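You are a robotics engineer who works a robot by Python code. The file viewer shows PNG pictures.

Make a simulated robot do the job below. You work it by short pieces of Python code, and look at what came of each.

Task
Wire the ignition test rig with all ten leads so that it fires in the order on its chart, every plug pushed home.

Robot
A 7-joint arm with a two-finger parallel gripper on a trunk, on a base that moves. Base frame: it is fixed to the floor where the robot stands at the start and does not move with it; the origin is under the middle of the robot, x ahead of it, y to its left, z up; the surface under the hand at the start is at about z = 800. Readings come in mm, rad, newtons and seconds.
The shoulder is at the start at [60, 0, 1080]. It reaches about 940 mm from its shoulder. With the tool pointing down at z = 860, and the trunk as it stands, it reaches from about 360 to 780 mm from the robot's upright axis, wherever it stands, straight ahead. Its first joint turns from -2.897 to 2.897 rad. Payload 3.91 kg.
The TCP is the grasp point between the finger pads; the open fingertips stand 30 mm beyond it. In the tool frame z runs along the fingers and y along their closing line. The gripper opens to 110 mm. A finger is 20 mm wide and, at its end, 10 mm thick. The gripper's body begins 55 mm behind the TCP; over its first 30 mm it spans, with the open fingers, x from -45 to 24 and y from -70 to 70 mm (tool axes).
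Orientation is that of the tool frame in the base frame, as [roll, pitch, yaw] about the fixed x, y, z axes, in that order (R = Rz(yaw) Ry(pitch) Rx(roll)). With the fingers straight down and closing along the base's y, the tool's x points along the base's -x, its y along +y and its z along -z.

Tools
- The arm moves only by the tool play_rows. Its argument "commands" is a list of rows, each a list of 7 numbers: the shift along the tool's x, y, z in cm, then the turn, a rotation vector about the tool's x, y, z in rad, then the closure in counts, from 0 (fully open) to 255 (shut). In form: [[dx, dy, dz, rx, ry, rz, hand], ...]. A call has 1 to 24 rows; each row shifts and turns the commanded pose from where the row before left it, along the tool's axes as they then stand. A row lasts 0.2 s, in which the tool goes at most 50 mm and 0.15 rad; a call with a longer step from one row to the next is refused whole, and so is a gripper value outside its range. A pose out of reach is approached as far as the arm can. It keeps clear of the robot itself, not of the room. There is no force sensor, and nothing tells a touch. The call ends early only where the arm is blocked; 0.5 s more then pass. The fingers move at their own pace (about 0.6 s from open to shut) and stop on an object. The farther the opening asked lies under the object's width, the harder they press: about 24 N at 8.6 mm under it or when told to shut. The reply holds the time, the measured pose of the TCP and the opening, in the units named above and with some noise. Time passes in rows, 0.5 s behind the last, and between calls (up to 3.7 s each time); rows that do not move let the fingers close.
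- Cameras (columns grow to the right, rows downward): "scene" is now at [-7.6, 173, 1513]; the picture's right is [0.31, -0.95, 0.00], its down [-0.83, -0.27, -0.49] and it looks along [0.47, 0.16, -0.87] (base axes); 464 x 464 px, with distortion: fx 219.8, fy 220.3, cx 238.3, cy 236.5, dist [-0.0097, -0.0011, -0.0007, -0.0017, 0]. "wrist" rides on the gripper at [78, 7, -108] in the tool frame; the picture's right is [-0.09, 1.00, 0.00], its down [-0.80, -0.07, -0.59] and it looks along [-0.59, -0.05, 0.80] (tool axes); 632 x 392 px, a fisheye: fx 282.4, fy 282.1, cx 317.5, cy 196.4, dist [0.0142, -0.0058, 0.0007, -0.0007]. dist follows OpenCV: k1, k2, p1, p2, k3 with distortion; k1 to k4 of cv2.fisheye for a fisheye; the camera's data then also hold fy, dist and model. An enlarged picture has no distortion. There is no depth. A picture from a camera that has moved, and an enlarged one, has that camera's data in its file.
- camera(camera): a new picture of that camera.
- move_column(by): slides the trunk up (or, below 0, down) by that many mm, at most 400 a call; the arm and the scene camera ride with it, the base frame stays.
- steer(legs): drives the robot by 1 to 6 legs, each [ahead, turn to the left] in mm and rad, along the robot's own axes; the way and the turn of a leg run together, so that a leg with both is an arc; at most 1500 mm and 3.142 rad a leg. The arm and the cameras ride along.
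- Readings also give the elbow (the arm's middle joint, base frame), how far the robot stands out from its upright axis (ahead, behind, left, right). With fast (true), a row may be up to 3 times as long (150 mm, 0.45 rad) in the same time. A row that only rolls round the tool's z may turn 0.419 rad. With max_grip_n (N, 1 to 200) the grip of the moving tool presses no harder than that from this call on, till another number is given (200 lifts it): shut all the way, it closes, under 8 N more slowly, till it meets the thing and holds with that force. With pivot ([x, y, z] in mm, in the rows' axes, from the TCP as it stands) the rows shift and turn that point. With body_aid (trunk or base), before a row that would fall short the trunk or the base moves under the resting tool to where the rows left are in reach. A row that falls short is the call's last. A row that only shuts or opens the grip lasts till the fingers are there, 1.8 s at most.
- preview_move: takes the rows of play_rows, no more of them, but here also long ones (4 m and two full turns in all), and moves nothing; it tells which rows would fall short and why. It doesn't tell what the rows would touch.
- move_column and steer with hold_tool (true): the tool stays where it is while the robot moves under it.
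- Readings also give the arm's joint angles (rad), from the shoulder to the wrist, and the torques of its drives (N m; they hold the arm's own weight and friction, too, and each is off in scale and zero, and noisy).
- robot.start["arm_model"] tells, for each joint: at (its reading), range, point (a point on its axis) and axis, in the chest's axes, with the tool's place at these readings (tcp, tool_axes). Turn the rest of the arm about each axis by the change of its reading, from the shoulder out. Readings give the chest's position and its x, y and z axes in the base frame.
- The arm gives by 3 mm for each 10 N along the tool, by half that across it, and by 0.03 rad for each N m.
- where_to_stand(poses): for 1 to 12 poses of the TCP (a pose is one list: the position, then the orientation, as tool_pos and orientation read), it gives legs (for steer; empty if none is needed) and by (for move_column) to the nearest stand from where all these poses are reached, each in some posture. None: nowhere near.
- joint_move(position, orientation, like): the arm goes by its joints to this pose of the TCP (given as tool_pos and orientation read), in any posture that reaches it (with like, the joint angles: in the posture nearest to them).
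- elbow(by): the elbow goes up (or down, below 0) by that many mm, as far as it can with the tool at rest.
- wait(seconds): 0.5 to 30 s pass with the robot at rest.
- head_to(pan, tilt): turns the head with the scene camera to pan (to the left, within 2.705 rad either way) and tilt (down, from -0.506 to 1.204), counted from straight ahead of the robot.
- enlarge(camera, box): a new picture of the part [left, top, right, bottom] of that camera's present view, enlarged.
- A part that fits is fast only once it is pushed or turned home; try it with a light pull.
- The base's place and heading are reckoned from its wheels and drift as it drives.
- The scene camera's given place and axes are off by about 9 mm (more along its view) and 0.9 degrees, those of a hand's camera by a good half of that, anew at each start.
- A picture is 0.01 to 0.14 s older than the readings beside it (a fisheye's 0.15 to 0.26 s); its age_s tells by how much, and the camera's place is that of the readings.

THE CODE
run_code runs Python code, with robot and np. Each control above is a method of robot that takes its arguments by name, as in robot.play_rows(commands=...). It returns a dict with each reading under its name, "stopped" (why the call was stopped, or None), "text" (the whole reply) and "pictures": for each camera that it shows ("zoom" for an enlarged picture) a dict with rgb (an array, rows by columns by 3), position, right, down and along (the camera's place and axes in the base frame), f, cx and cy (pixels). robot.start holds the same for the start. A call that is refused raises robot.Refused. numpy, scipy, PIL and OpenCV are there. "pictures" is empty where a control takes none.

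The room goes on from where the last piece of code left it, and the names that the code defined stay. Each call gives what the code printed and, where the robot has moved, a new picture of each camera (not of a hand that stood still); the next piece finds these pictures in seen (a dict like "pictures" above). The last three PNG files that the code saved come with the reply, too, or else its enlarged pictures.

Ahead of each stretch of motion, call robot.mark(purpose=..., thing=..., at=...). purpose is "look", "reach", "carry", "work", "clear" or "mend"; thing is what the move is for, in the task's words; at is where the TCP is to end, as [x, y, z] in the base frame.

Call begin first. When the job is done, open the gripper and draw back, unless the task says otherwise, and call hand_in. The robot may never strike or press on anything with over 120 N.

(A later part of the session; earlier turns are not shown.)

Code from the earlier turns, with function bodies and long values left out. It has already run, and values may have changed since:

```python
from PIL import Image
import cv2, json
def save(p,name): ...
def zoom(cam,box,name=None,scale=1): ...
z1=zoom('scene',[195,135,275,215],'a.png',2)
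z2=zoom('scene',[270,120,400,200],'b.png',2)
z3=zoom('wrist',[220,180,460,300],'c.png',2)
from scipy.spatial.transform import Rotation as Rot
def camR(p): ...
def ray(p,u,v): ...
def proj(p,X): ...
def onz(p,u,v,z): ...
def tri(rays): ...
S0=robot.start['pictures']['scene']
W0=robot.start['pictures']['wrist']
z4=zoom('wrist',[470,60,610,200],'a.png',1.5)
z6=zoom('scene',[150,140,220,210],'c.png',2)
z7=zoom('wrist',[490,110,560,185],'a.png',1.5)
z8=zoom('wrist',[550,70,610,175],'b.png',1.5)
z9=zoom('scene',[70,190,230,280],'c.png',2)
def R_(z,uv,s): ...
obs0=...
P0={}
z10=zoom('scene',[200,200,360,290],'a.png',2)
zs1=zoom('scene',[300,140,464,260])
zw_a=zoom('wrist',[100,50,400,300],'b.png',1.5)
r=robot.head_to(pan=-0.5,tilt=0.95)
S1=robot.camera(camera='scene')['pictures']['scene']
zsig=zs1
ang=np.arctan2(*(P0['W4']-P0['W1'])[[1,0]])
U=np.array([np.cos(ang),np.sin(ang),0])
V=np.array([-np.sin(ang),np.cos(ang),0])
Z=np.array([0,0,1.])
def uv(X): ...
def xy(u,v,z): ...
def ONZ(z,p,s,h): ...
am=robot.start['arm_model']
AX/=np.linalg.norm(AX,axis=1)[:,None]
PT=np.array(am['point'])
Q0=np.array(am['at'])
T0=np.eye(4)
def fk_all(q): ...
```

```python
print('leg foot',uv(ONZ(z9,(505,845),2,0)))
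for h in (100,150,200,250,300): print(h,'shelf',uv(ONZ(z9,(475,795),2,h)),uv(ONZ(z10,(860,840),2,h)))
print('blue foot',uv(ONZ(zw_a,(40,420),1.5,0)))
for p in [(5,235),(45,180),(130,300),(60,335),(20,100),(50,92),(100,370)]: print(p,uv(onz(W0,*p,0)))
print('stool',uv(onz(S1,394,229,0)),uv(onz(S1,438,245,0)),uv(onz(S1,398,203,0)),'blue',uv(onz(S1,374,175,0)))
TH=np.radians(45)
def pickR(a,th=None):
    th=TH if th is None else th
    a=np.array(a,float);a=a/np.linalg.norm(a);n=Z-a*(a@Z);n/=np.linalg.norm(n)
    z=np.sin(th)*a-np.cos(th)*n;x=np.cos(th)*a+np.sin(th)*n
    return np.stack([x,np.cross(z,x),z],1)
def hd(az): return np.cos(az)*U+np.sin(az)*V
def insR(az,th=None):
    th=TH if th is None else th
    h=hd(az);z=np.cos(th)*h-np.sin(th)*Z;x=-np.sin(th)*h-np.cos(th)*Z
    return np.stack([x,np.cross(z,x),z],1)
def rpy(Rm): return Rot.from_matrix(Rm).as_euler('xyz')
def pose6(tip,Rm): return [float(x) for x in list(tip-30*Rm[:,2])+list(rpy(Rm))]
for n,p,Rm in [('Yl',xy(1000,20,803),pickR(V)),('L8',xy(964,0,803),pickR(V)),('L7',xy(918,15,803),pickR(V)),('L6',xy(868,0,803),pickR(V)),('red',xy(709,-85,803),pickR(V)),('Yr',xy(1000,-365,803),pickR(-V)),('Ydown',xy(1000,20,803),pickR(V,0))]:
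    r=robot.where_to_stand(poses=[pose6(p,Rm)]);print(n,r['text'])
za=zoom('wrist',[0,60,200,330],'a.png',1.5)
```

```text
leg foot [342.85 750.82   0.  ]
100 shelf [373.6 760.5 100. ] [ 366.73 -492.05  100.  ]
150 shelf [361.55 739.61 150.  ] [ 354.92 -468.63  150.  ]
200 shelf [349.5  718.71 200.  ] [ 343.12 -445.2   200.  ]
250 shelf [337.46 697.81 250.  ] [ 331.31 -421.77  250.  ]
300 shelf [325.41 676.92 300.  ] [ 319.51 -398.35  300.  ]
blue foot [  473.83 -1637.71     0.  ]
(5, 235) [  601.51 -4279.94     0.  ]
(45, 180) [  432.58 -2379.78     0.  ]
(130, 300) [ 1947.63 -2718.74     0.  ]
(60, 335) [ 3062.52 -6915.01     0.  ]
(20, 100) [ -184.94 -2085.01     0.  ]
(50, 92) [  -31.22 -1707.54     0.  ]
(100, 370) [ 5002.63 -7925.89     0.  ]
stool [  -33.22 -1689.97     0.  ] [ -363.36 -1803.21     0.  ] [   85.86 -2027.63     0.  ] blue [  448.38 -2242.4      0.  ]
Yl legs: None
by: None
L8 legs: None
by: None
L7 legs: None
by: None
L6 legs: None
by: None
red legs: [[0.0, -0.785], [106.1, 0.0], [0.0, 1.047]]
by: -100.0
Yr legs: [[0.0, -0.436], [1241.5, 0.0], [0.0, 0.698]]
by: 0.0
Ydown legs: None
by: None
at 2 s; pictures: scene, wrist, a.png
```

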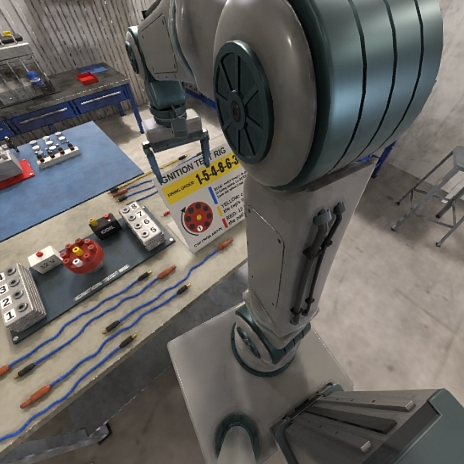

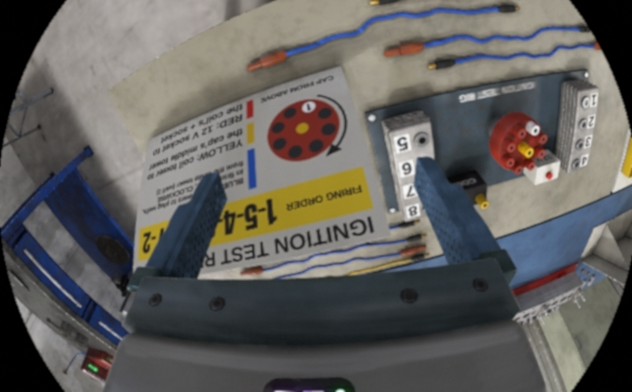

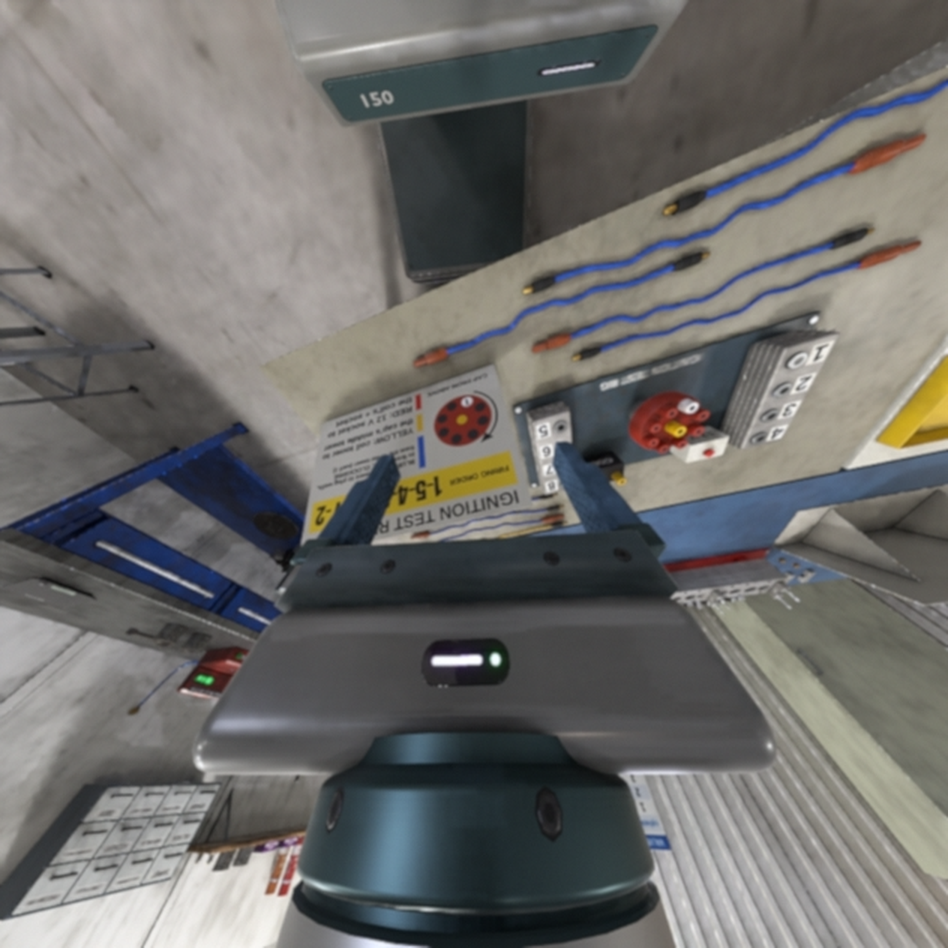

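```python
zg=zoom('scene',[125,85,225,185],'a.png',2)
zb=zoom('scene',[20,60,200,220],'b.png',2)
print('blue table far right corner',uv(onz(S0,309,70,800)),uv(onz(S0,316,139,800)))
print('far bench legs',uv(onz(S0,339,102,0)),uv(onz(S0,333,77,0)))
for h in (880,900,920):print('pole',ONZ(S1,(455,885),2,h),'arm base',ONZ(S1,(525,700),2,h),'corner',ONZ(S1,(335,688),2,h))
for p in [(330,85),(345,123),(630,80),(660,28)]: 
    o,d=R_(za,p,1.5);print(p,o+d*(171-o[0])/d[0])
for p in [(405,277),(522,250)]:
    o,d=R_(za,p,1.5);print(p,[o+d*(h-o[2])/d[2] for h in (200,300)])
```

```text
blue table far right corner [1737.64 -158.47  800.  ] [1028.55 -137.75  800.  ]
far bench legs [2878.44 -831.96    0.  ] [3486.39 -839.8    -0.  ]
pole [-71.89 173.96 880.  ] arm base [ 45.49  11.46 880.  ] corner [179.08 225.86 880.  ]
pole [-69.84 172.02 900.  ] arm base [ 43.88  14.59 900.  ] corner [173.3 222.3 900. ]
pole [-67.78 170.07 920.  ] arm base [ 42.27  17.71 920.  ] corner [167.52 218.74 920.  ]
(330, 85) [ 171.   -111.77  885.02]
(345, 123) [ 171.   -122.42  830.4 ]
(630, 80) [171.   217.39 826.92]
(660, 28) [171.   212.09 886.37]
(405, 277) [array([ 245.65, -229.7 ,  200.  ]), array([ 256.81, -207.18,  300.  ])]
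(522, 250) [array([211.67, 203.68, 200.  ]), array([225.91, 186.93, 300.  ])]
at 2 s; pictures: a.png, b.png
```

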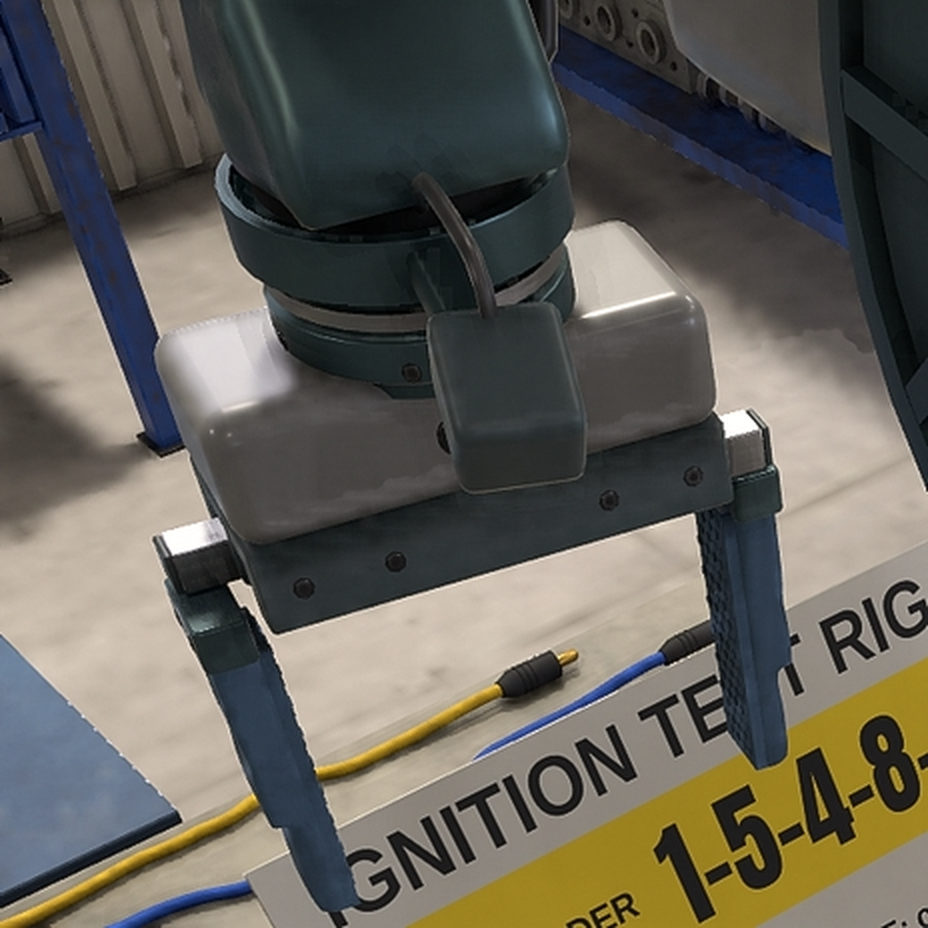

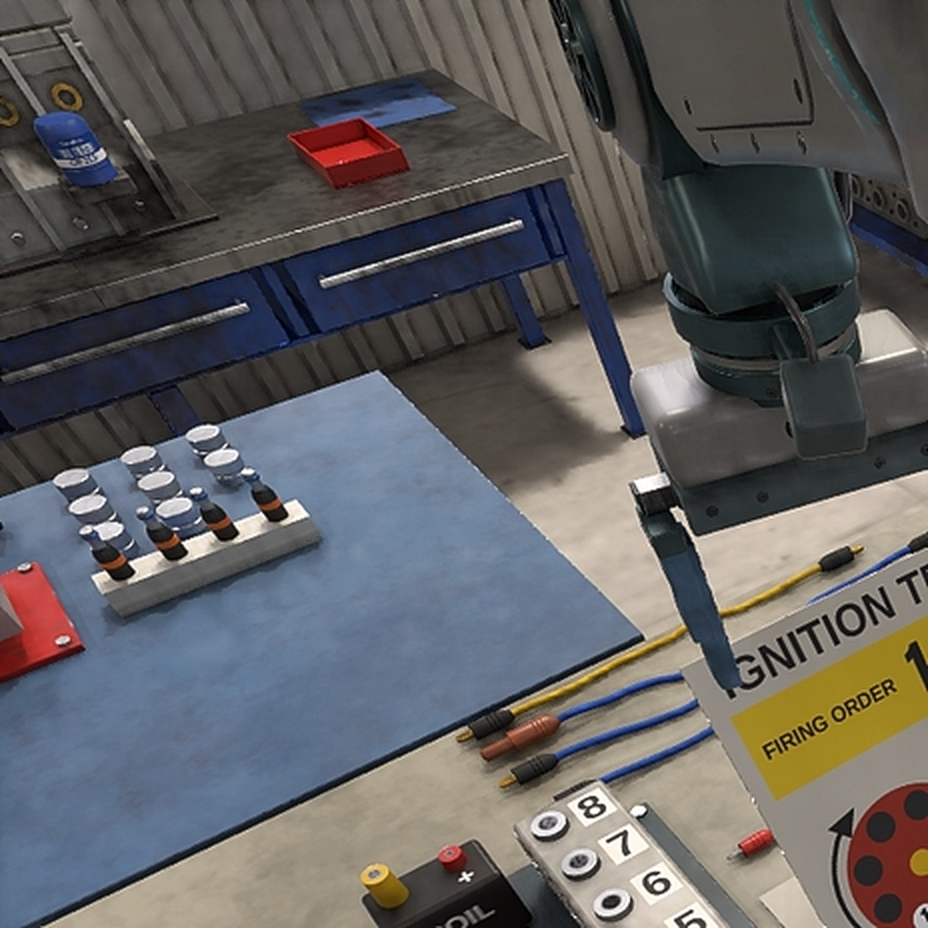

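```python
def sim_legs(p,legs,n=40):
    x,y,h=p;out=[]
    for L,t in legs:
        for i in range(n):
            x+=L/n*np.cos(h+t/n/2);y+=L/n*np.sin(h+t/n/2);h+=t/n;out.append((x,y,h))
    return np.array(out)
def corners(P):
    c=[]
    for x,y,h in P:
        for a,b in[(250,258),(250,-258),(-250,258),(-250,-258)]:
            c.append(uv([x+a*np.cos(h)-b*np.sin(h),y+a*np.sin(h)+b*np.cos(h),0])[:2])
    return np.array(c)
from scipy.optimize import least_squares
goal=xy(30,400,0)
def legsF(p): return [[p[0],-0.45],[0,p[1]],[p[2],ang-0.003+0.45-p[1]]]
s=least_squares(lambda p:np.r_[sim_legs((1.4,-1.2,.003),legsF(p))[-1][:2]-goal[:2],(p[0]+330)*.1],[-330,1.6,450])
LF=legsF(s.x);print(LF);P=sim_legs((1.4,-1.2,.003),LF);c=corners(P);print(P[-1],c.max(0),c.min(0))
zb=zoom('wrist',[60,0,570,200],'a.png',1.5)
```

```text
[[np.float64(-330.0), -0.45], [0, np.float64(2.028277979195145)], [np.float64(444.9116436209738), np.float64(-1.3450907957429272)]]
[-64.43 395.91   0.24] [298.07 708.88] [-651.61 -310.38]
at 2 s; pictures: a.png
```

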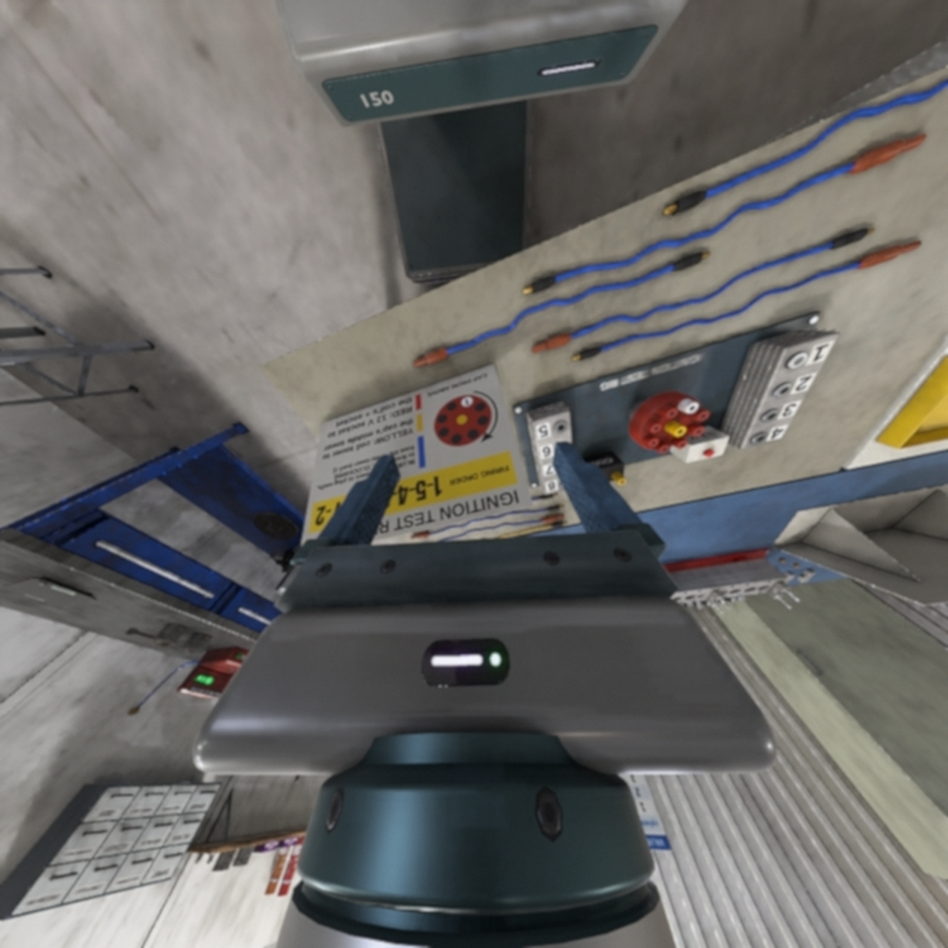

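```python
robot.mark(purpose='look',thing='floor behind the base',at=[446,13,1195])
r=robot.head_to(pan=2.2,tilt=1.0)
Sb=robot.camera(camera='scene')['pictures']['scene']
im=Sb['rgb'].copy()
for u,v in c[::3]:
    p=proj(Sb,xy(u,v,0))[0]
    if np.all(np.abs(p)<2000): cv2.circle(im,(int(p[0]),int(p[1])),1,(255,0,0),-1)
save(im,'a.png')
```

```text
at 4 s; pictures: scene, wrist, a.png
```

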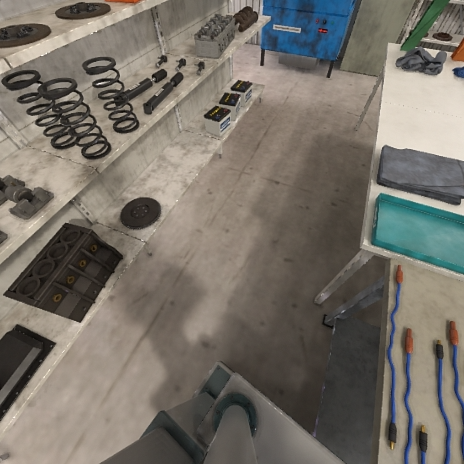

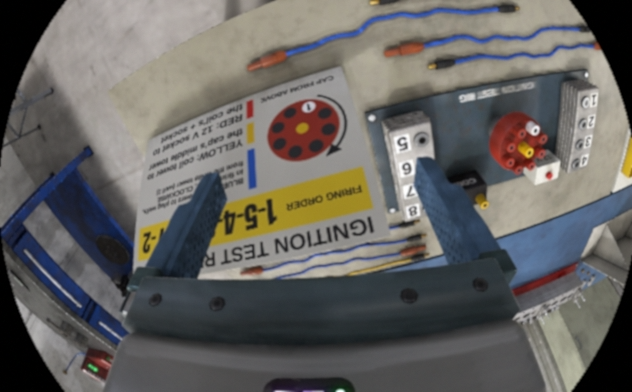

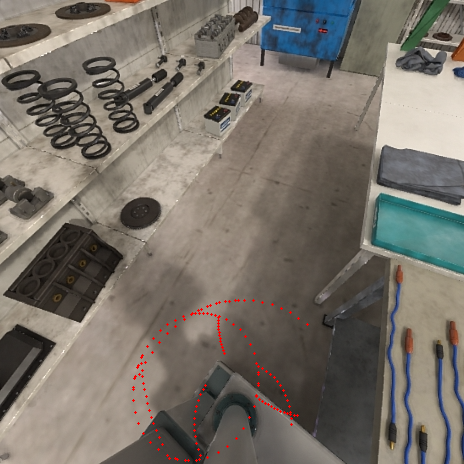

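```python
for h in (0,100,200,300): print(h,[uv(onz(Sb,*p,h))[:2] for p in [(148,243),(262,88),(5,450)]])
for h in (600,700,800,900): print(h,[uv(onz(Sb,*p,h))[:2] for p in [(100,170),(270,18),(0,260)]])
print('leg',uv(onz(Sb,318,301,0)),uv(onz(Sb,326,322,0)),'white table corner',uv(onz(Sb,360,246,795)))
print('wall foot',uv(onz(Sb,182,135,0)), 'base corner',[uv(onz(Sb,*p,h)) for p in [(222,363)] for h in (200,300,400)])
zb=zoom('scene',[0,150,300,450],'a.png',2)
```

```text
0 [array([-1087.98,   794.87]), array([-1101.89,  3621.21]), array([-1043.71,  -526.71])]
100 [array([-1020.78,   757.92]), array([-1033.78,  3397.94]), array([-979.43, -476.53])]
200 [array([-953.58,  720.98]), array([-965.66, 3174.67]), array([-915.15, -426.35])]
300 [array([-886.38,  684.04]), array([-897.54, 2951.41]), array([-850.87, -376.17])]
600 [array([-1265.34,   897.25]), array([-1265.93,  4277.78]), array([-1270.86,   228.06])]
700 [array([-1134.82,   824.97]), array([-1135.35,  3836.8 ]), array([-1139.74,   228.76])]
800 [array([-1004.31,   752.68]), array([-1004.77,  3395.83]), array([-1008.62,   229.46])]
900 [array([-873.79,  680.4 ]), array([-874.19, 2954.85]), array([-877.5 ,  230.16])]
leg [271.56 854.41   0.  ] [349.12 736.59   0.  ] white table corner [199.31 799.66 795.  ]
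wall foot [-1583.04  2171.87     0.  ] base corner [array([-170.  ,  258.33,  200.  ]), array([-162.3 ,  256.52,  300.  ]), array([-154.61,  254.71,  400.  ])]
at 4 s; pictures: a.png
```

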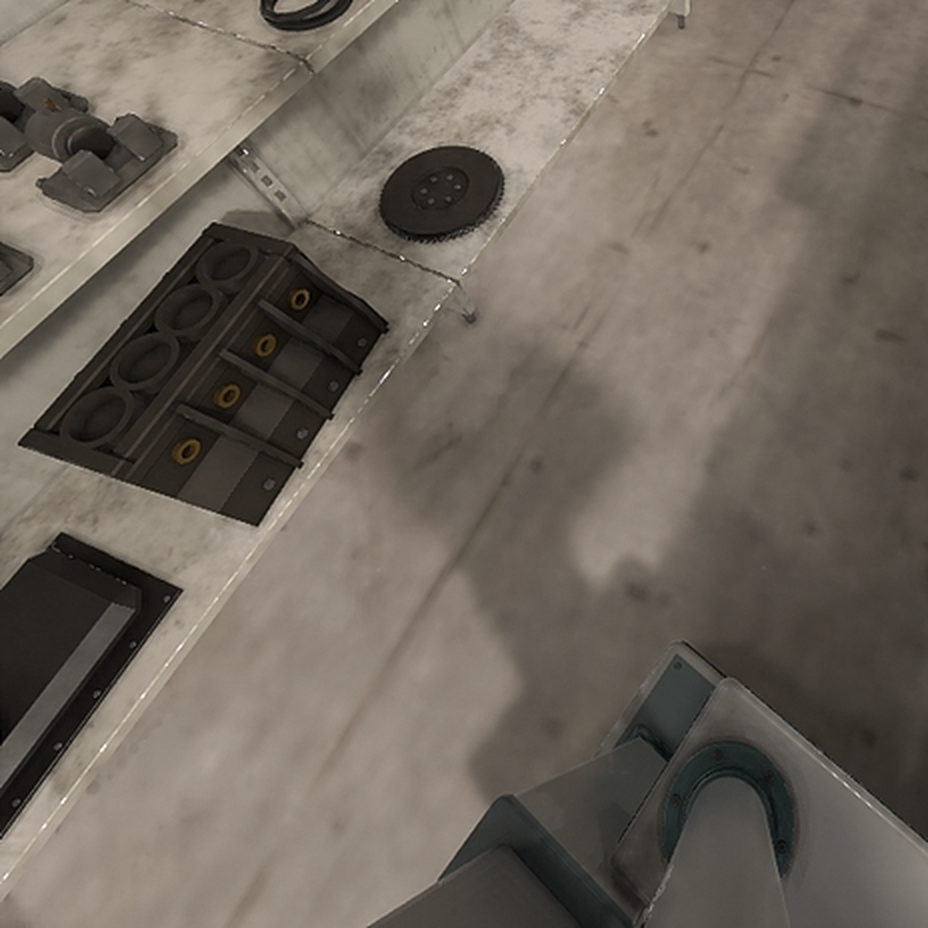

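```python
robot.mark(purpose='reach',thing='stand in front of the ignition test rig',at=[float(x) for x in xy(475,412,1195)])
r=robot.steer(legs=[[float(a),float(b)] for a,b in LF]);print(r['text'])
r=robot.head_to(pan=-0.25,tilt=0.95);print(r['stopped'])
```

```text
t: 14.8
tool_pos: [379.6, 493.0, 1193.5]
orientation: [-3.142, 0.0, -2.92]
width: 110.1
joint angles: [-0.171, 0.003, -0.14, 1.847, 0.0, 1.292, 0.031]
joint torques: [0.11, -9.35, 0.18, -8.22, 0.01, -0.12, 0.0]
elbow: [42.2, 404.5, 1457.5]
trunk travel left (down, up): [-525.0, 85.0]
robot x, y, heading: [-55.1, 381.8, 0.224]
stands out: [491.0, 256.0, 278.0, 258.0]
chest position: [-53.3, 382.2, 1079.6]
chest axes: [[0.9754, 0.2203, 0.0003], [-0.2203, 0.9754, -0.0001], [-0.0003, 0.0001, 1.0]]
head pan, tilt: [2.201, 1.002]
cut short: leg 3
None
at 17 s; pictures: scene, wrist
```

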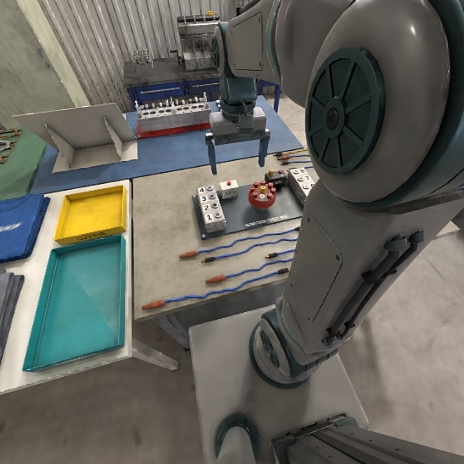

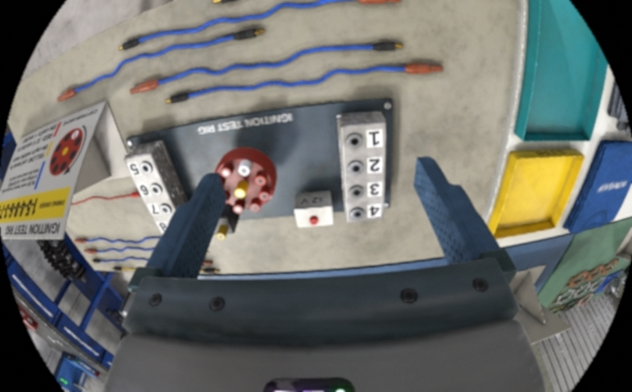

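```python
W1p=seen['wrist'];S2=seen['scene']
zA=zoom('wrist',[200,90,400,250],'a.png',1.5)
zB=zoom('scene',[190,160,310,250],'b.png',2)
zC=zoom('wrist',[200,0,440,60],'c.png',1.2)
for z in(zA,zB,zC):print({a:b for a,b in z.items() if a!='rgb'},z['rgb'].shape)
print('front edge',uv(onz(S2,134,320,792)),uv(onz(S2,280,280,792)))
```

```text
{'position': array([ 302.5,  483.6, 1302.7]), 'right': array([-0.13,  0.99,  0.  ]), 'down': array([0.8 , 0.11, 0.59]), 'along': array([ 0.59,  0.08, -0.81]), 'f': 811.3, 'cx': 376.1, 'cy': 403.8, 'age_s': 0.24} (632, 632, 3)
{'position': array([ -80.6,  509.9, 1520.9]), 'right': array([-0.03, -1.  ,  0.  ]), 'down': array([-0.81,  0.02, -0.58]), 'along': array([ 0.58, -0.02, -0.81]), 'f': 848.2, 'cx': 186.1, 'cy': 353.5, 'age_s': 0.029} (464, 464, 3)
{'position': array([ 302.5,  483.6, 1302.7]), 'right': array([-0.13,  0.99,  0.  ]), 'down': array([0.8 , 0.11, 0.59]), 'along': array([ 0.59,  0.08, -0.81]), 'f': 577.6, 'cx': 308.1, 'cy': 726.8, 'age_s': 0.24} (632, 632, 3)
front edge [313.47 787.51 792.  ] [320.57 284.19 792.  ]
at 17 s; pictures: a.png, b.png, c.png
```

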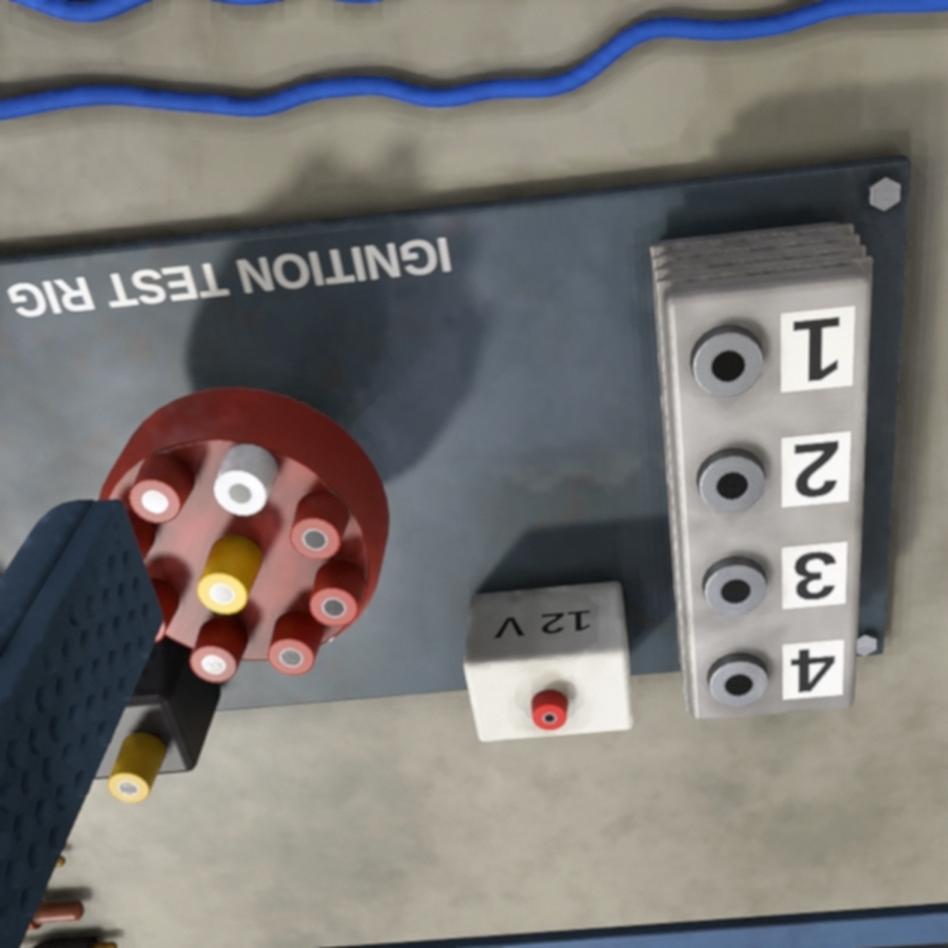

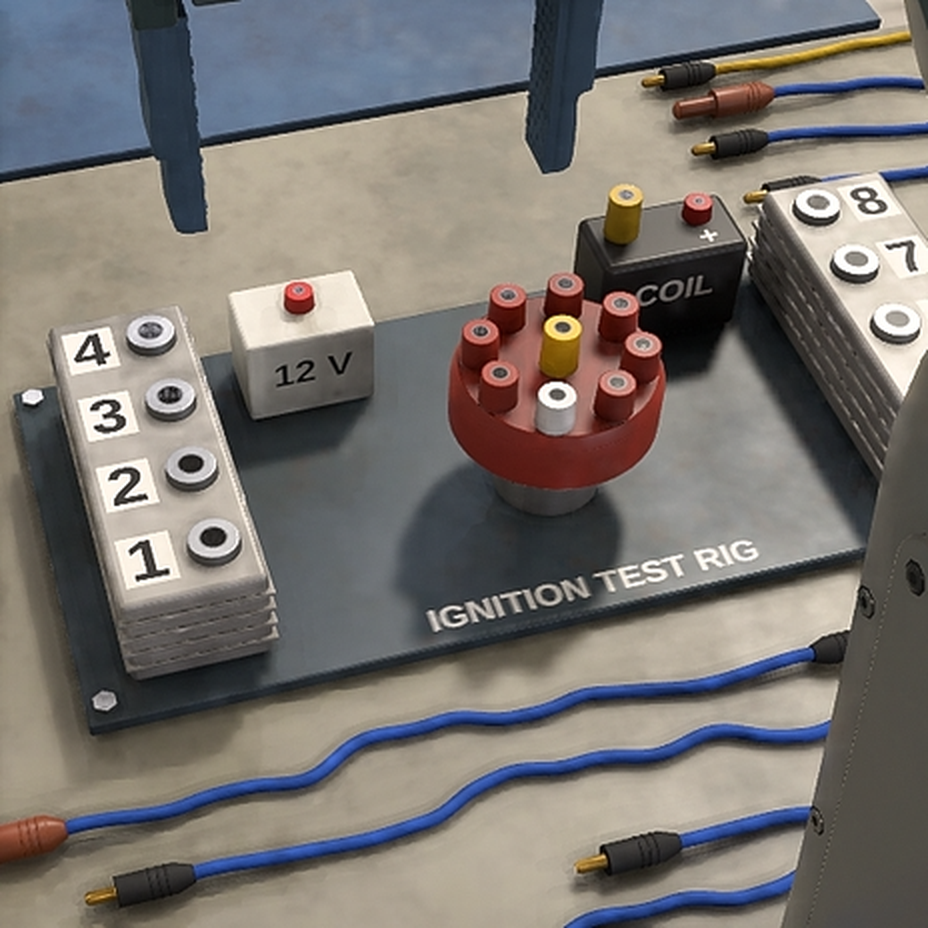

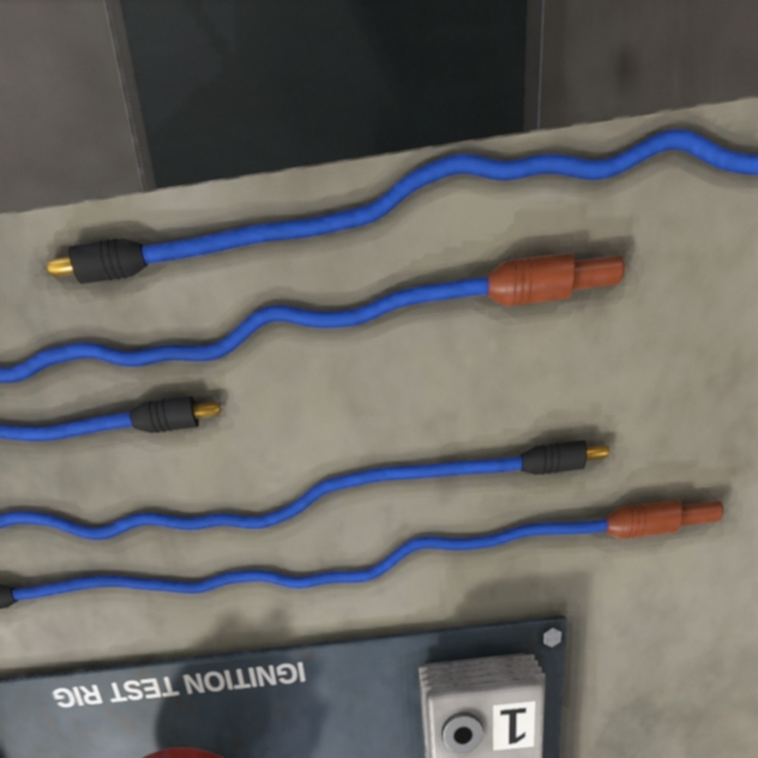

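```python
from scipy.ndimage import map_coordinates, gaussian_filter
from scipy.optimize import minimize
def cur(cam): return robot.camera(camera=cam)['pictures'][cam]
def zoomat(p,cam,X,half=None):
    c=proj(p,X)[0];W,H=(632,392) if cam=='wrist' else (464,464)
    half=half or (50 if cam=='wrist' else 38)
    l=int(np.clip(c[0]-half,0,W-2*half));t=int(np.clip(c[1]-half,0,H-2*half))
    return robot.enlarge(camera=cam,box=[l,t,l+2*half,t+2*half])['pictures']['zoom']
def samp(im,px): 
    return np.stack([map_coordinates(im[...,k],[px[:,1],px[:,0]],order=1,mode='nearest') for k in range(im.shape[2])],1)
def find_disc(z,X,r,search=6,dbg=None):
    """centre of a level disc of radius ~r near X; gives pixel, point on level, radius, score"""
    im=z['rgb'].astype(np.float32);X=np.array(X,float)
    s=0.1;n=int((r+search+3)/s);g=np.arange(-n,n+1)*s
    gx,gy=np.meshgrid(g,g);Pw=X+np.stack([gx.ravel(),gy.ravel(),0*gx.ravel()],1)
    patch=samp(im,proj(z,Pw)).reshape(2*n+1,2*n+1,3)
    ps=gaussian_filter(patch,(2,2,0));th=np.linspace(0,2*np.pi,72,endpoint=False);cs=np.stack([np.cos(th),np.sin(th)],1)
    gray=ps.mean(2).astype(np.float32);dx=cv2.Sobel(gray,cv2.CV_32F,1,0);dy=cv2.Sobel(gray,cv2.CV_32F,0,1)
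    m=np.hypot(dx,dy)+8;dx/=m;dy/=m
    k=int(r/s+6);yy,xx=np.mgrid[-k:k+1,-k:k+1];rr=np.hypot(xx,yy)+1e-9;w=np.exp(-.5*((rr-r/s)/2.0)**2);w/=w.sum()
    sc=cv2.filter2D(dx,-1,(w*xx/rr).astype(np.float32))+cv2.filter2D(dy,-1,(w*yy/rr).astype(np.float32))
    sc[np.hypot(gx,gy)>search]=-1;j,i=np.unravel_index(np.argmax(sc),sc.shape);c=np.array([g[i],g[j]]);score=float(sc[j,i]);rad=r
    for it in range(3):
        t=np.arange(-0.8,0.81,0.05);pts=c+cs[:,None,:]*(rad+t)[None,:,None]
        v=map_coordinates(gray,[pts[...,1]/s+n,pts[...,0]/s+n],order=1);d=np.gradient(v,axis=1)
        e=d.argmax(1);ok=(e>0)&(e<len(t)-1)&(d.max(1)>0.3*np.median(d.max(1)))
        E=c+cs*(rad+t[e])[:,None];E=E[ok]
        if len(E)<20: score=0;break
        f=least_squares(lambda p:np.hypot(*(E-p[:2]).T)-p[2],np.r_[c,rad],loss='cauchy',f_scale=0.1);c=f.x[:2];rad=f.x[2]
    Y=X+np.r_[c,0]
    if dbg is not None:
        q=np.clip(patch,0,255).astype(np.uint8).copy();cv2.circle(q,(int((c[0]/s+n)*16),int((c[1]/s+n)*16)),int(rad/s*16),(0,255,0),1,cv2.LINE_AA,4);dbg.append(cv2.resize(q,(150,150),interpolation=cv2.INTER_AREA))
    return proj(z,Y)[0],Y,rad,score
def sheet(ims,name,cols=6):
    ims=list(ims)+[np.zeros_like(ims[0])]*((-len(ims))%cols)
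    save(np.vstack([np.hstack(ims[i:i+cols]) for i in range(0,len(ims),cols)]),name)
man={'T0':((240,493),(556,394)),'T1':((314,538),(499,373)),'T2':((334,607),(480,331)),'T3':((291,657),(507,296)),'T4':((213,664),(565,284)),'T7':((155,500),(617,382)),'TC':((222,594),(562,327)),
'W1':((728,366),(213,537)),'W2':((732,485),(191,464)),'W3':((736,590),(170,395)),'W4':((739,684),(151,330)),'V12':((549,717),(299,290)),'CY':((128,788),(626,194))}
P1={}
for k,(a,b) in man.items():
    P1[k],e=tri([R_(zA,a,1.5),R_(zB,b,2)]);print(k,uv(P1[k]),round(e[0],1))
def rdisc(k): return 7.0 if k[0]=='W' else (2.2 if k in('V12','CP') else 4.0)
dbg=[]
for k,(a,b) in man.items():
    X=ONZ(zA,a,1.5,P1[k][2]);z=zoomat(W1p,'wrist',X);o=find_disc(z,X,rdisc(k),3,dbg);print(k,o[2:])
sheet(dbg,'a.png')
fR110=zoom('wrist',[385,140,505,260]);fL110=zoom('wrist',[135,155,255,275])
save(np.hstack([fL110['rgb'],fR110['rgb']]),'b.png')
```

```text
T0 [633.59 254.29 904.14] 1.9
T1 [658.48 276.88 901.38] 2.0
T2 [694.24 276.38 898.9 ] 1.7
T3 [720.02 252.25 896.44] 2.2
T4 [715.78 220.69 901.81] 2.3
T7 [631.8  222.11 906.41] 1.8
TC [675.42 237.16 909.44] 2.1
W1 [620.12 442.46 862.85] 0.2
W2 [675.59 442.96 860.8 ] 0.1
W3 [730.87 443.63 859.78] 0.1
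W4 [786.66 443.94 858.79] 0.3
V12 [806.36 351.65 850.41] 0.6
CY [788.99 157.92 894.92] 2.4
T0 (np.float64(4.197934593739479), 0.8401033878326416)
T1 (np.float64(4.075586974504752), 0.8758937120437622)
T2 (np.float64(4.069961961657918), 0.8858960270881653)
T3 (np.float64(4.103637824614848), 0.8384486436843872)
T4 (np.float64(3.8108184601885142), 0.23323576152324677)
T7 (np.float64(3.833086352264276), -0.0824548527598381)
TC (np.float64(3.8795166729953756), 0.37720614671707153)
W1 (np.float64(6.668357265344451), 0.8505666255950928)
W2 (np.float64(6.680003867675054), 0.8618541955947876)
W3 (np.float64(6.700215652975394), 0.8828343152999878)
W4 (np.float64(6.721322350566457), 0.8946504592895508)
V12 (np.float64(2.4091822526636224), 0.9049257040023804)
CY (np.float64(3.9025785307891225), 0.769290566444397)
at 17 s; pictures: a.png, b.png
```

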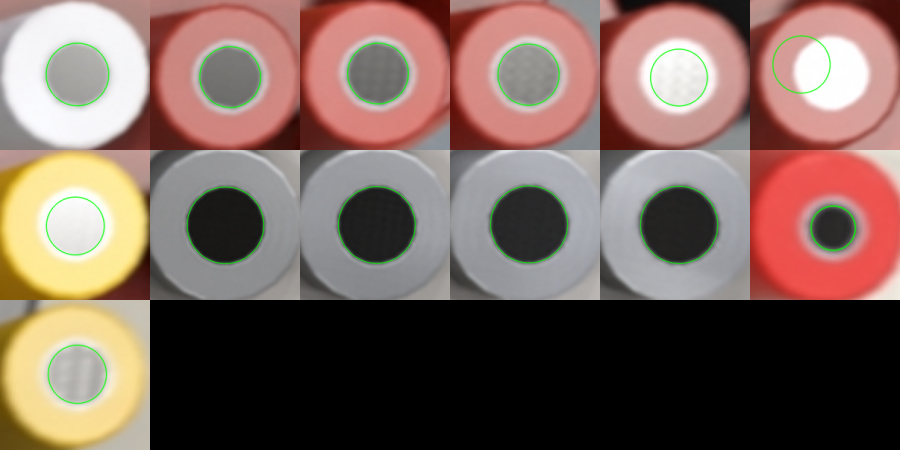

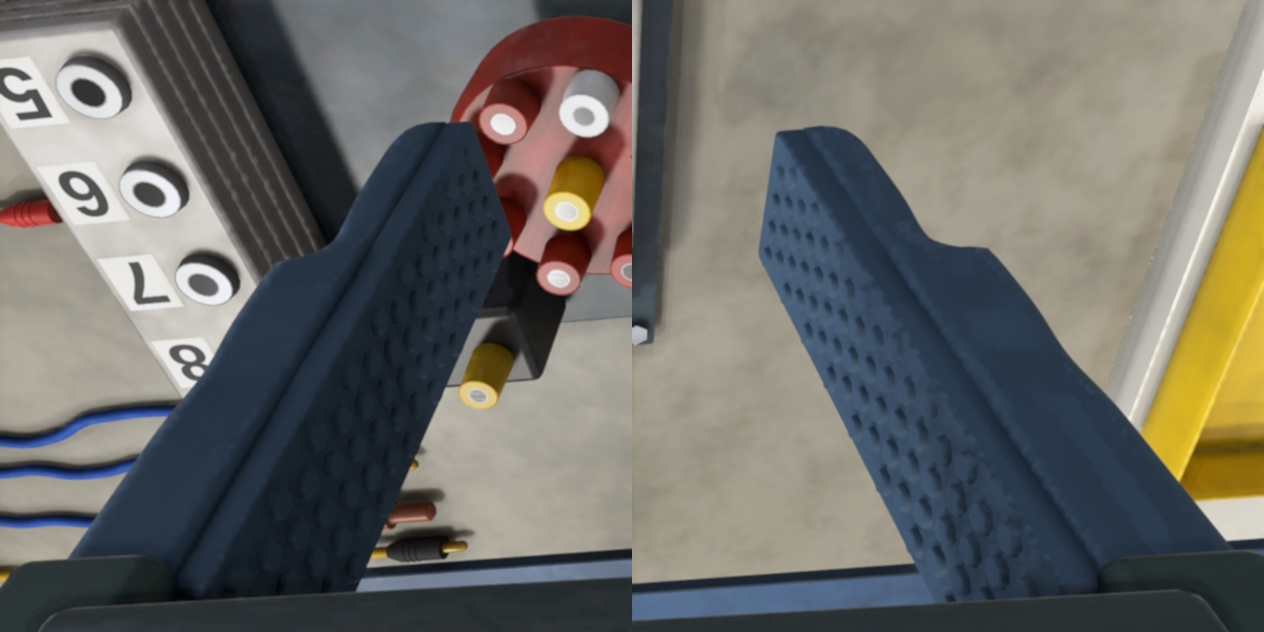

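```python
def mat(Rm,t): T=np.eye(4);T[:3,:3]=Rm;T[:3,3]=t;return T
def orth(M): u,s,vt=np.linalg.svd(M);return u@vt
def camT(p): return mat(orth(camR(p)),p['position'])
def readT(r): return mat(Rot.from_euler('xyz',r['orientation']).as_matrix(),r['tool_pos'])
def d6(v): return mat(Rot.from_rotvec(v[3:6]).as_matrix(),v[:3])
inv=np.linalg.inv
rr=robot.camera(camera='wrist');print(rr['text'])
for Tt,p in[(readT(robot.start),W0),(mat(Rot.from_euler('xyz',[-3.142,0,-2.92]).as_matrix(),[379.6,493,1193.5]),W1p)]:
    M=inv(Tt)@camT(p);print(M[:3,3],np.round(M[:3,:3].T,4).tolist())
names=['T%d'%i for i in range(8)]+['TC']+['W%d'%i for i in range(1,9)]+['V12','CY','CP']
def rigpts(g):
    Rr,ph,hC,bW,sW,aW,hW,a1,b1,h1,a2,b2,h2,a3,b3,h3=g;d={}
    for i in range(8):
        t=np.pi-np.pi/8-i*np.pi/4+ph;d['T%d'%i]=np.array([Rr*np.cos(t),Rr*np.sin(t),0])
    d['TC']=np.array([0,0,hC])
    for i in range(4):
        d['W%d'%(i+1)]=np.array([aW+(i-1)*sW,bW,hW]);d['W%d'%(i+5)]=np.array([aW+(i-1)*sW,-bW,hW])
    d['V12']=np.array([a1,b1,h1]);d['CY']=np.array([a2,b2,h2]);d['CP']=np.array([a3,b3,h3]);return d
G=np.array([43.7,0,8,205.5,54.2,0,-38,120,114,-38,118,-80,-15,118,-135,-30.])
def rigT(p): return mat(Rot.from_euler('z',p[3]).as_matrix(),p[:3])
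OBS=[]  # stand, cam, view id, camera T (given), name, direction in camera, weight(rad)
def dirc(z,px):
    o,d=ray(z,*px);d=camR(z).T@d;return d/np.linalg.norm(d)
def addobs(stand,cam,vid,z,name,px,sig=0.3): OBS.append(dict(stand=stand,cam=cam,vid=vid,T=camT(z),name=name,d=dirc(z,px),sig=np.hypot(sig/z['f'],1e-4)))
def auto(stand,cam,vid,z,name,px,h,dbg):
    X=onz(z,*px,h);o=find_disc(z,X,rdisc(name),2,dbg)
    if o[3]>0.55 and abs(o[2]-rdisc(name))<0.5: addobs(stand,cam,vid,z,name,o[0])
    else: addobs(stand,cam,vid,z,name,px,1.0)
sp=lambda p,s:((p[0]+.5)/s-.5,(p[1]+.5)/s-.5)
dbg=[]
H={'T':902,'W':864,'V':864,'C':888}
for k,v in obs0.items():
    if k in names:
        auto(0,'scene','S0',v[0][0],k,sp(*v[0][1:]),H[k[0]]+8*(k=='TC'),dbg);auto(0,'wrist','W0',v[1][0],k,sp(*v[1][1:]),H[k[0]]+8*(k=='TC'),dbg)
for k,z,p in[('W6',z2,(94,620)),('W7',z2,(93,551)),('W8',z2,(93,487)),('CY',z1,(694,229)),('CP',z1,(826,269))]: auto(0,'scene','S0',z,k,sp(p,2),H[k[0]],dbg)
for k,(a,b) in man.items():
    h=H[k[0]]+8*(k=='TC');X=ONZ(zA,a,1.5,h);z=zoomat(W1p,'wrist',X);auto(1,'wrist','W1',z,k,proj(z,X)[0],h,dbg)
for k,p in[('W5',(87,92)),('W6',(149,195)),('W7',(202,285))]: auto(1,'wrist','W1',fL110,k,p,864,dbg)
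ms={k:v[1] for k,v in man.items()};ms.update({'T5':(620,303),'T6':(643,344),'W8':(817,202),'W7':(856,259),'W6':(897,319),'CP':(698,201)})
for k,b in ms.items():
    h=H[k[0]]+8*(k=='TC');X=ONZ(zB,b,2,h);z=zoomat(S2,'scene',X);auto(1,'scene','S2',z,k,proj(z,X)[0],h,dbg)
sheet([cv2.resize(d,(90,90)) for d in dbg],'a.png',12)
```

```text
taken
[  77.3     6.21 -108.8 ] [[-0.0883, 0.9961, 0.0007], [-0.8008, -0.0705, -0.5948], [-0.5924, -0.0531, 0.8039]]
[  77.28    7.82 -109.2 ] [[-0.0872, 0.9962, 0.0001], [-0.802, -0.0702, -0.5932], [-0.591, -0.0518, 0.805]]
at 17 s; pictures: a.png
```

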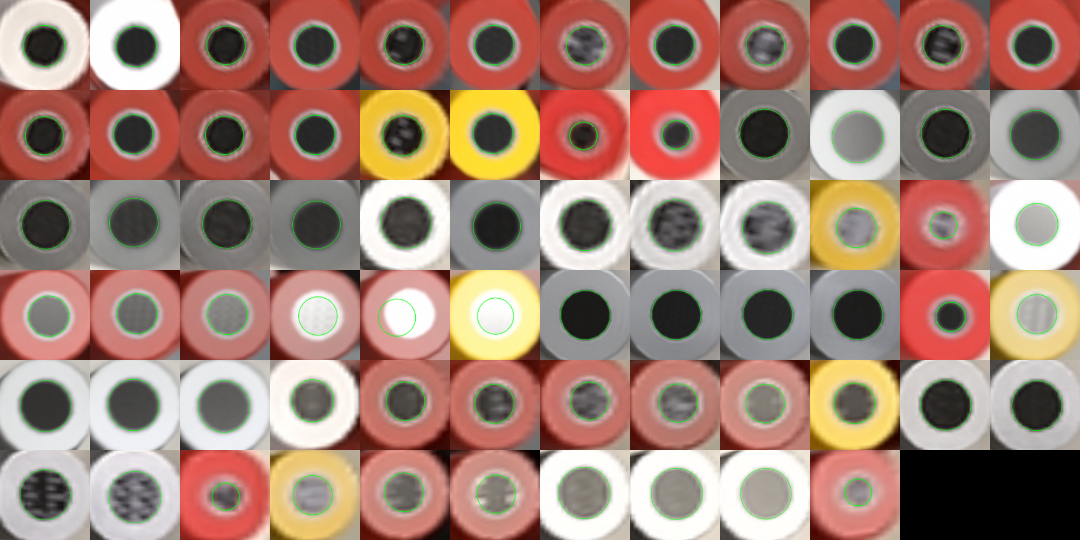

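```python
CAL=dict(G=G.copy(),rig={0:np.array([590,399,902,0.236]),1:np.array([598,389,902,0.236])},off={'wrist':np.zeros(6),'scene':np.zeros(6)},slack={})
EXTRA=[]
def BA(slack_t=0.6,slack_r=0.0015,verbose=True):
    stands=sorted(CAL['rig']);vids=sorted({o['vid'] for o in OBS})
    x0=np.r_[CAL['G'],np.concatenate([CAL['rig'][s] for s in stands]),CAL['off']['wrist'],CAL['off']['scene'],np.concatenate([CAL['slack'].get(v,np.zeros(6)) for v in vids])]
    def unpack(x):
        c=dict(G=x[:16],rig={s:x[16+4*i:20+4*i] for i,s in enumerate(stands)});k=16+4*len(stands)
        c['off']={'wrist':x[k:k+6],'scene':x[k+6:k+12]};c['slack']={v:x[k+12+6*i:k+18+6*i] for i,v in enumerate(vids)};return c
    grp={v:[o for o in OBS if o['vid']==v] for v in vids}
    def res(x,parts=False):
        c=unpack(x);pts=rigpts(c['G']);out=[];per={}
        for v in vids:
            g=grp[v];o=g[0];M=inv(o['T']@d6(c['off'][o['cam']])@d6(c['slack'][v]))@rigT(c['rig'][o['stand']])
            Pc=np.array([pts[o['name']] for o in g])@M[:3,:3].T+M[:3,3];dist=np.linalg.norm(Pc,axis=1,keepdims=True)
            e=Pc/dist-np.array([o['d'] for o in g]);per[v]=np.linalg.norm(e*dist,axis=1)
            e=(e/np.array([o['sig'] for o in g])[:,None]).ravel();out.append(np.sign(e)*np.sqrt(2*4*(np.sqrt(1+e*e/4)-1)))
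            out.append(c['slack'][v]/np.r_[[slack_t]*3,[slack_r]*3])
        out+= [c['off']['wrist']/np.r_[[3]*3,[.005]*3],c['off']['scene']/np.r_[6,6,9,[.009]*3],(c['G']-G)/30]
        out.append([(c['rig'][s][2]-c['rig'][1][2])/0.5 for s in stands])
        for f in EXTRA: out.append(f(c))
        return per if parts else np.concatenate(out)
    s=least_squares(res,x0,x_scale='jac');CAL.update(unpack(s.x))
    sd=unpack(np.sqrt(np.diag(inv(s.jac.T@s.jac))))
    if verbose:
        print('cost',s.cost,len(s.fun));print('G',CAL['G']);print('sd',sd['G'])
        for k in stands: print('rig',k,CAL['rig'][k][:3],round(CAL['rig'][k][3],4),sd['rig'][k][:3])
        for k in CAL['off']: print(k,CAL['off'][k][:3],CAL['off'][k][3:]*1000,'sd',sd['off'][k][:3],sd['off'][k][3:]*1000)
        for v,e in res(s.x,True).items(): print(v,len(e),'med %.2f max %.2f'%(np.median(e),e.max()),CAL['slack'][v][:3],CAL['slack'][v][3:]*1000)
BA()
```

```text
cost 10.727710061944252 264
G [  43.05   -0.      7.14  203.98   53.31   -1.14  -35.74  118.11  114.86  -37.97  120.09  -84.17  -15.49  122.74 -133.53  -32.31]
sd [0.39 0.   0.16 1.86 0.49 0.18 0.41 1.13 1.05 0.49 1.2  0.8  0.55 1.39 1.24 0.84]
rig 0 [585.81 394.51 908.5 ] 0.2276 [4.71 3.91 4.68]
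rig 1 [595.8  388.34 908.3 ] 0.2457 [5.25 3.05 4.69]
wrist [-0.23 -0.57  0.23] [ 2.74  1.19 -1.14] sd [2.23 2.77 2.93] [1.66 2.49 3.23]
scene [ 0.54 -1.32 -4.37] [0.08 1.19 3.58] sd [2.34 2.4  3.5 ] [1.76 2.5  3.47]
S0 20 med 0.07 max 0.49 [ 0.02 -0.04 -0.02] [ 0.22 -0.11  0.01]
S2 19 med 0.11 max 0.19 [-0.02  0.03 -0.  ] [-0.21  0.14  0.09]
W0 15 med 0.06 max 0.86 [ 0.01 -0.22  0.25] [0.93 0.2  0.2 ]
W1 16 med 0.05 max 0.68 [-0.02  0.2  -0.24] [-0.68 -0.09 -0.3 ]
at 17 s; pictures: none, as the robot has not moved
```

```python
def fix(p,cam,extra=None):
    T=camT(p)@d6(CAL['off'][cam])
    if extra is not None: T=T@d6(extra)
    q=dict(p);q['position']=T[:3,3];q['right'],q['down'],q['along']=T[:3,0],T[:3,1],T[:3,2];return q
STAND=1
def set_frame():
    global U,V,ang
    ang=CAL['rig'][STAND][3];U=np.array([np.cos(ang),np.sin(ang),0]);V=np.array([-np.sin(ang),np.cos(ang),0])
def sock(k): return (rigT(CAL['rig'][STAND])@np.r_[rigpts(CAL['G'])[k],1])[:3]
set_frame()
def rect(z,C,a,b,L,Wd,s):
    """rectified patch, centre C, axes a (right) and b (down), L x Wd mm, s px/mm"""
    gx,gy=np.meshgrid((np.arange(int(L*s))/s-L/2),(np.arange(int(Wd*s))/s-Wd/2))
    Pw=C+gx.reshape(-1,1)*a+gy.reshape(-1,1)*b
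    return np.clip(samp(z['rgb'].astype(np.float32),proj(z,Pw)),0,255).reshape(*gx.shape,3).astype(np.uint8)
def grid(im,s,L,Wd,step=10):
    im=im.copy()
    for x in np.arange(-int(L/2/step)*step,L/2,step):
        c=int((x+L/2)*s);cv2.line(im,(c,0),(c,8),(255,255,0),1);cv2.putText(im,str(int(x)),(c-8,20),0,0.35,(255,255,255),1)
    for y in np.arange(-int(Wd/2/step)*step,Wd/2,step):
        c=int((y+Wd/2)*s);cv2.line(im,(0,c),(8,c),(255,255,0),1);cv2.putText(im,str(int(y)),(10,c+4),0,0.35,(255,255,255),1)
    return im
print({k:uv(sock(k)) for k in names})
Wf=fix(W1p,'wrist');zCf=fix(zC,'wrist');ims=[]
for p in [(100,262),(557,277),(565,456)]:
    X=ONZ(zCf,p,1.2,809);z=fix(zoomat(Wf,'wrist',X,40),'wrist');ims.append(grid(rect(z,X,V,U,100,30,10),10,100,30));print(uv(X))
X=onz(Wf,178,98,809);z=fix(zoomat(Wf,'wrist',X,40),'wrist');ims.append(grid(rect(z,X,V,U,100,30,10),10,100,30));print(uv(X))
save(np.vstack(ims),'a.png')
```

```text
{'T0': array([632.6 , 248.22, 908.3 ]), 'T1': array([655.91, 271.52, 908.3 ]), 'T2': array([688.86, 271.51, 908.3 ]), 'T3': array([712.15, 248.2 , 908.3 ]), 'T4': array([712.14, 215.25, 908.3 ]), 'T5': array([688.83, 191.96, 908.3 ]), 'T6': array([655.88, 191.97, 908.3 ]), 'T7': array([632.59, 215.27, 908.3 ]), 'TC': array([672.37, 231.74, 915.44]), 'W1': array([617.92, 435.71, 872.56]), 'W2': array([671.23, 435.71, 872.56]), 'W3': array([724.53, 435.71, 872.56]), 'W4': array([777.84, 435.71, 872.56]), 'W5': array([617.92,  27.76, 872.56]), 'W6': array([671.23,  27.76, 872.56]), 'W7': array([724.53,  27.76, 872.56]), 'W8': array([777.84,  27.76, 872.56]), 'V12': array([790.48, 346.6 , 870.33]), 'CY': array([792.46, 147.57, 892.81]), 'CP': array([795.11,  98.2 , 875.99])}
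[350.84 256.67 809.  ]
[383.87 500.52 809.  ]
[468.81 509.48 809.  ]
[509.29 117.24 809.  ]
at 17 s; pictures: a.png
```

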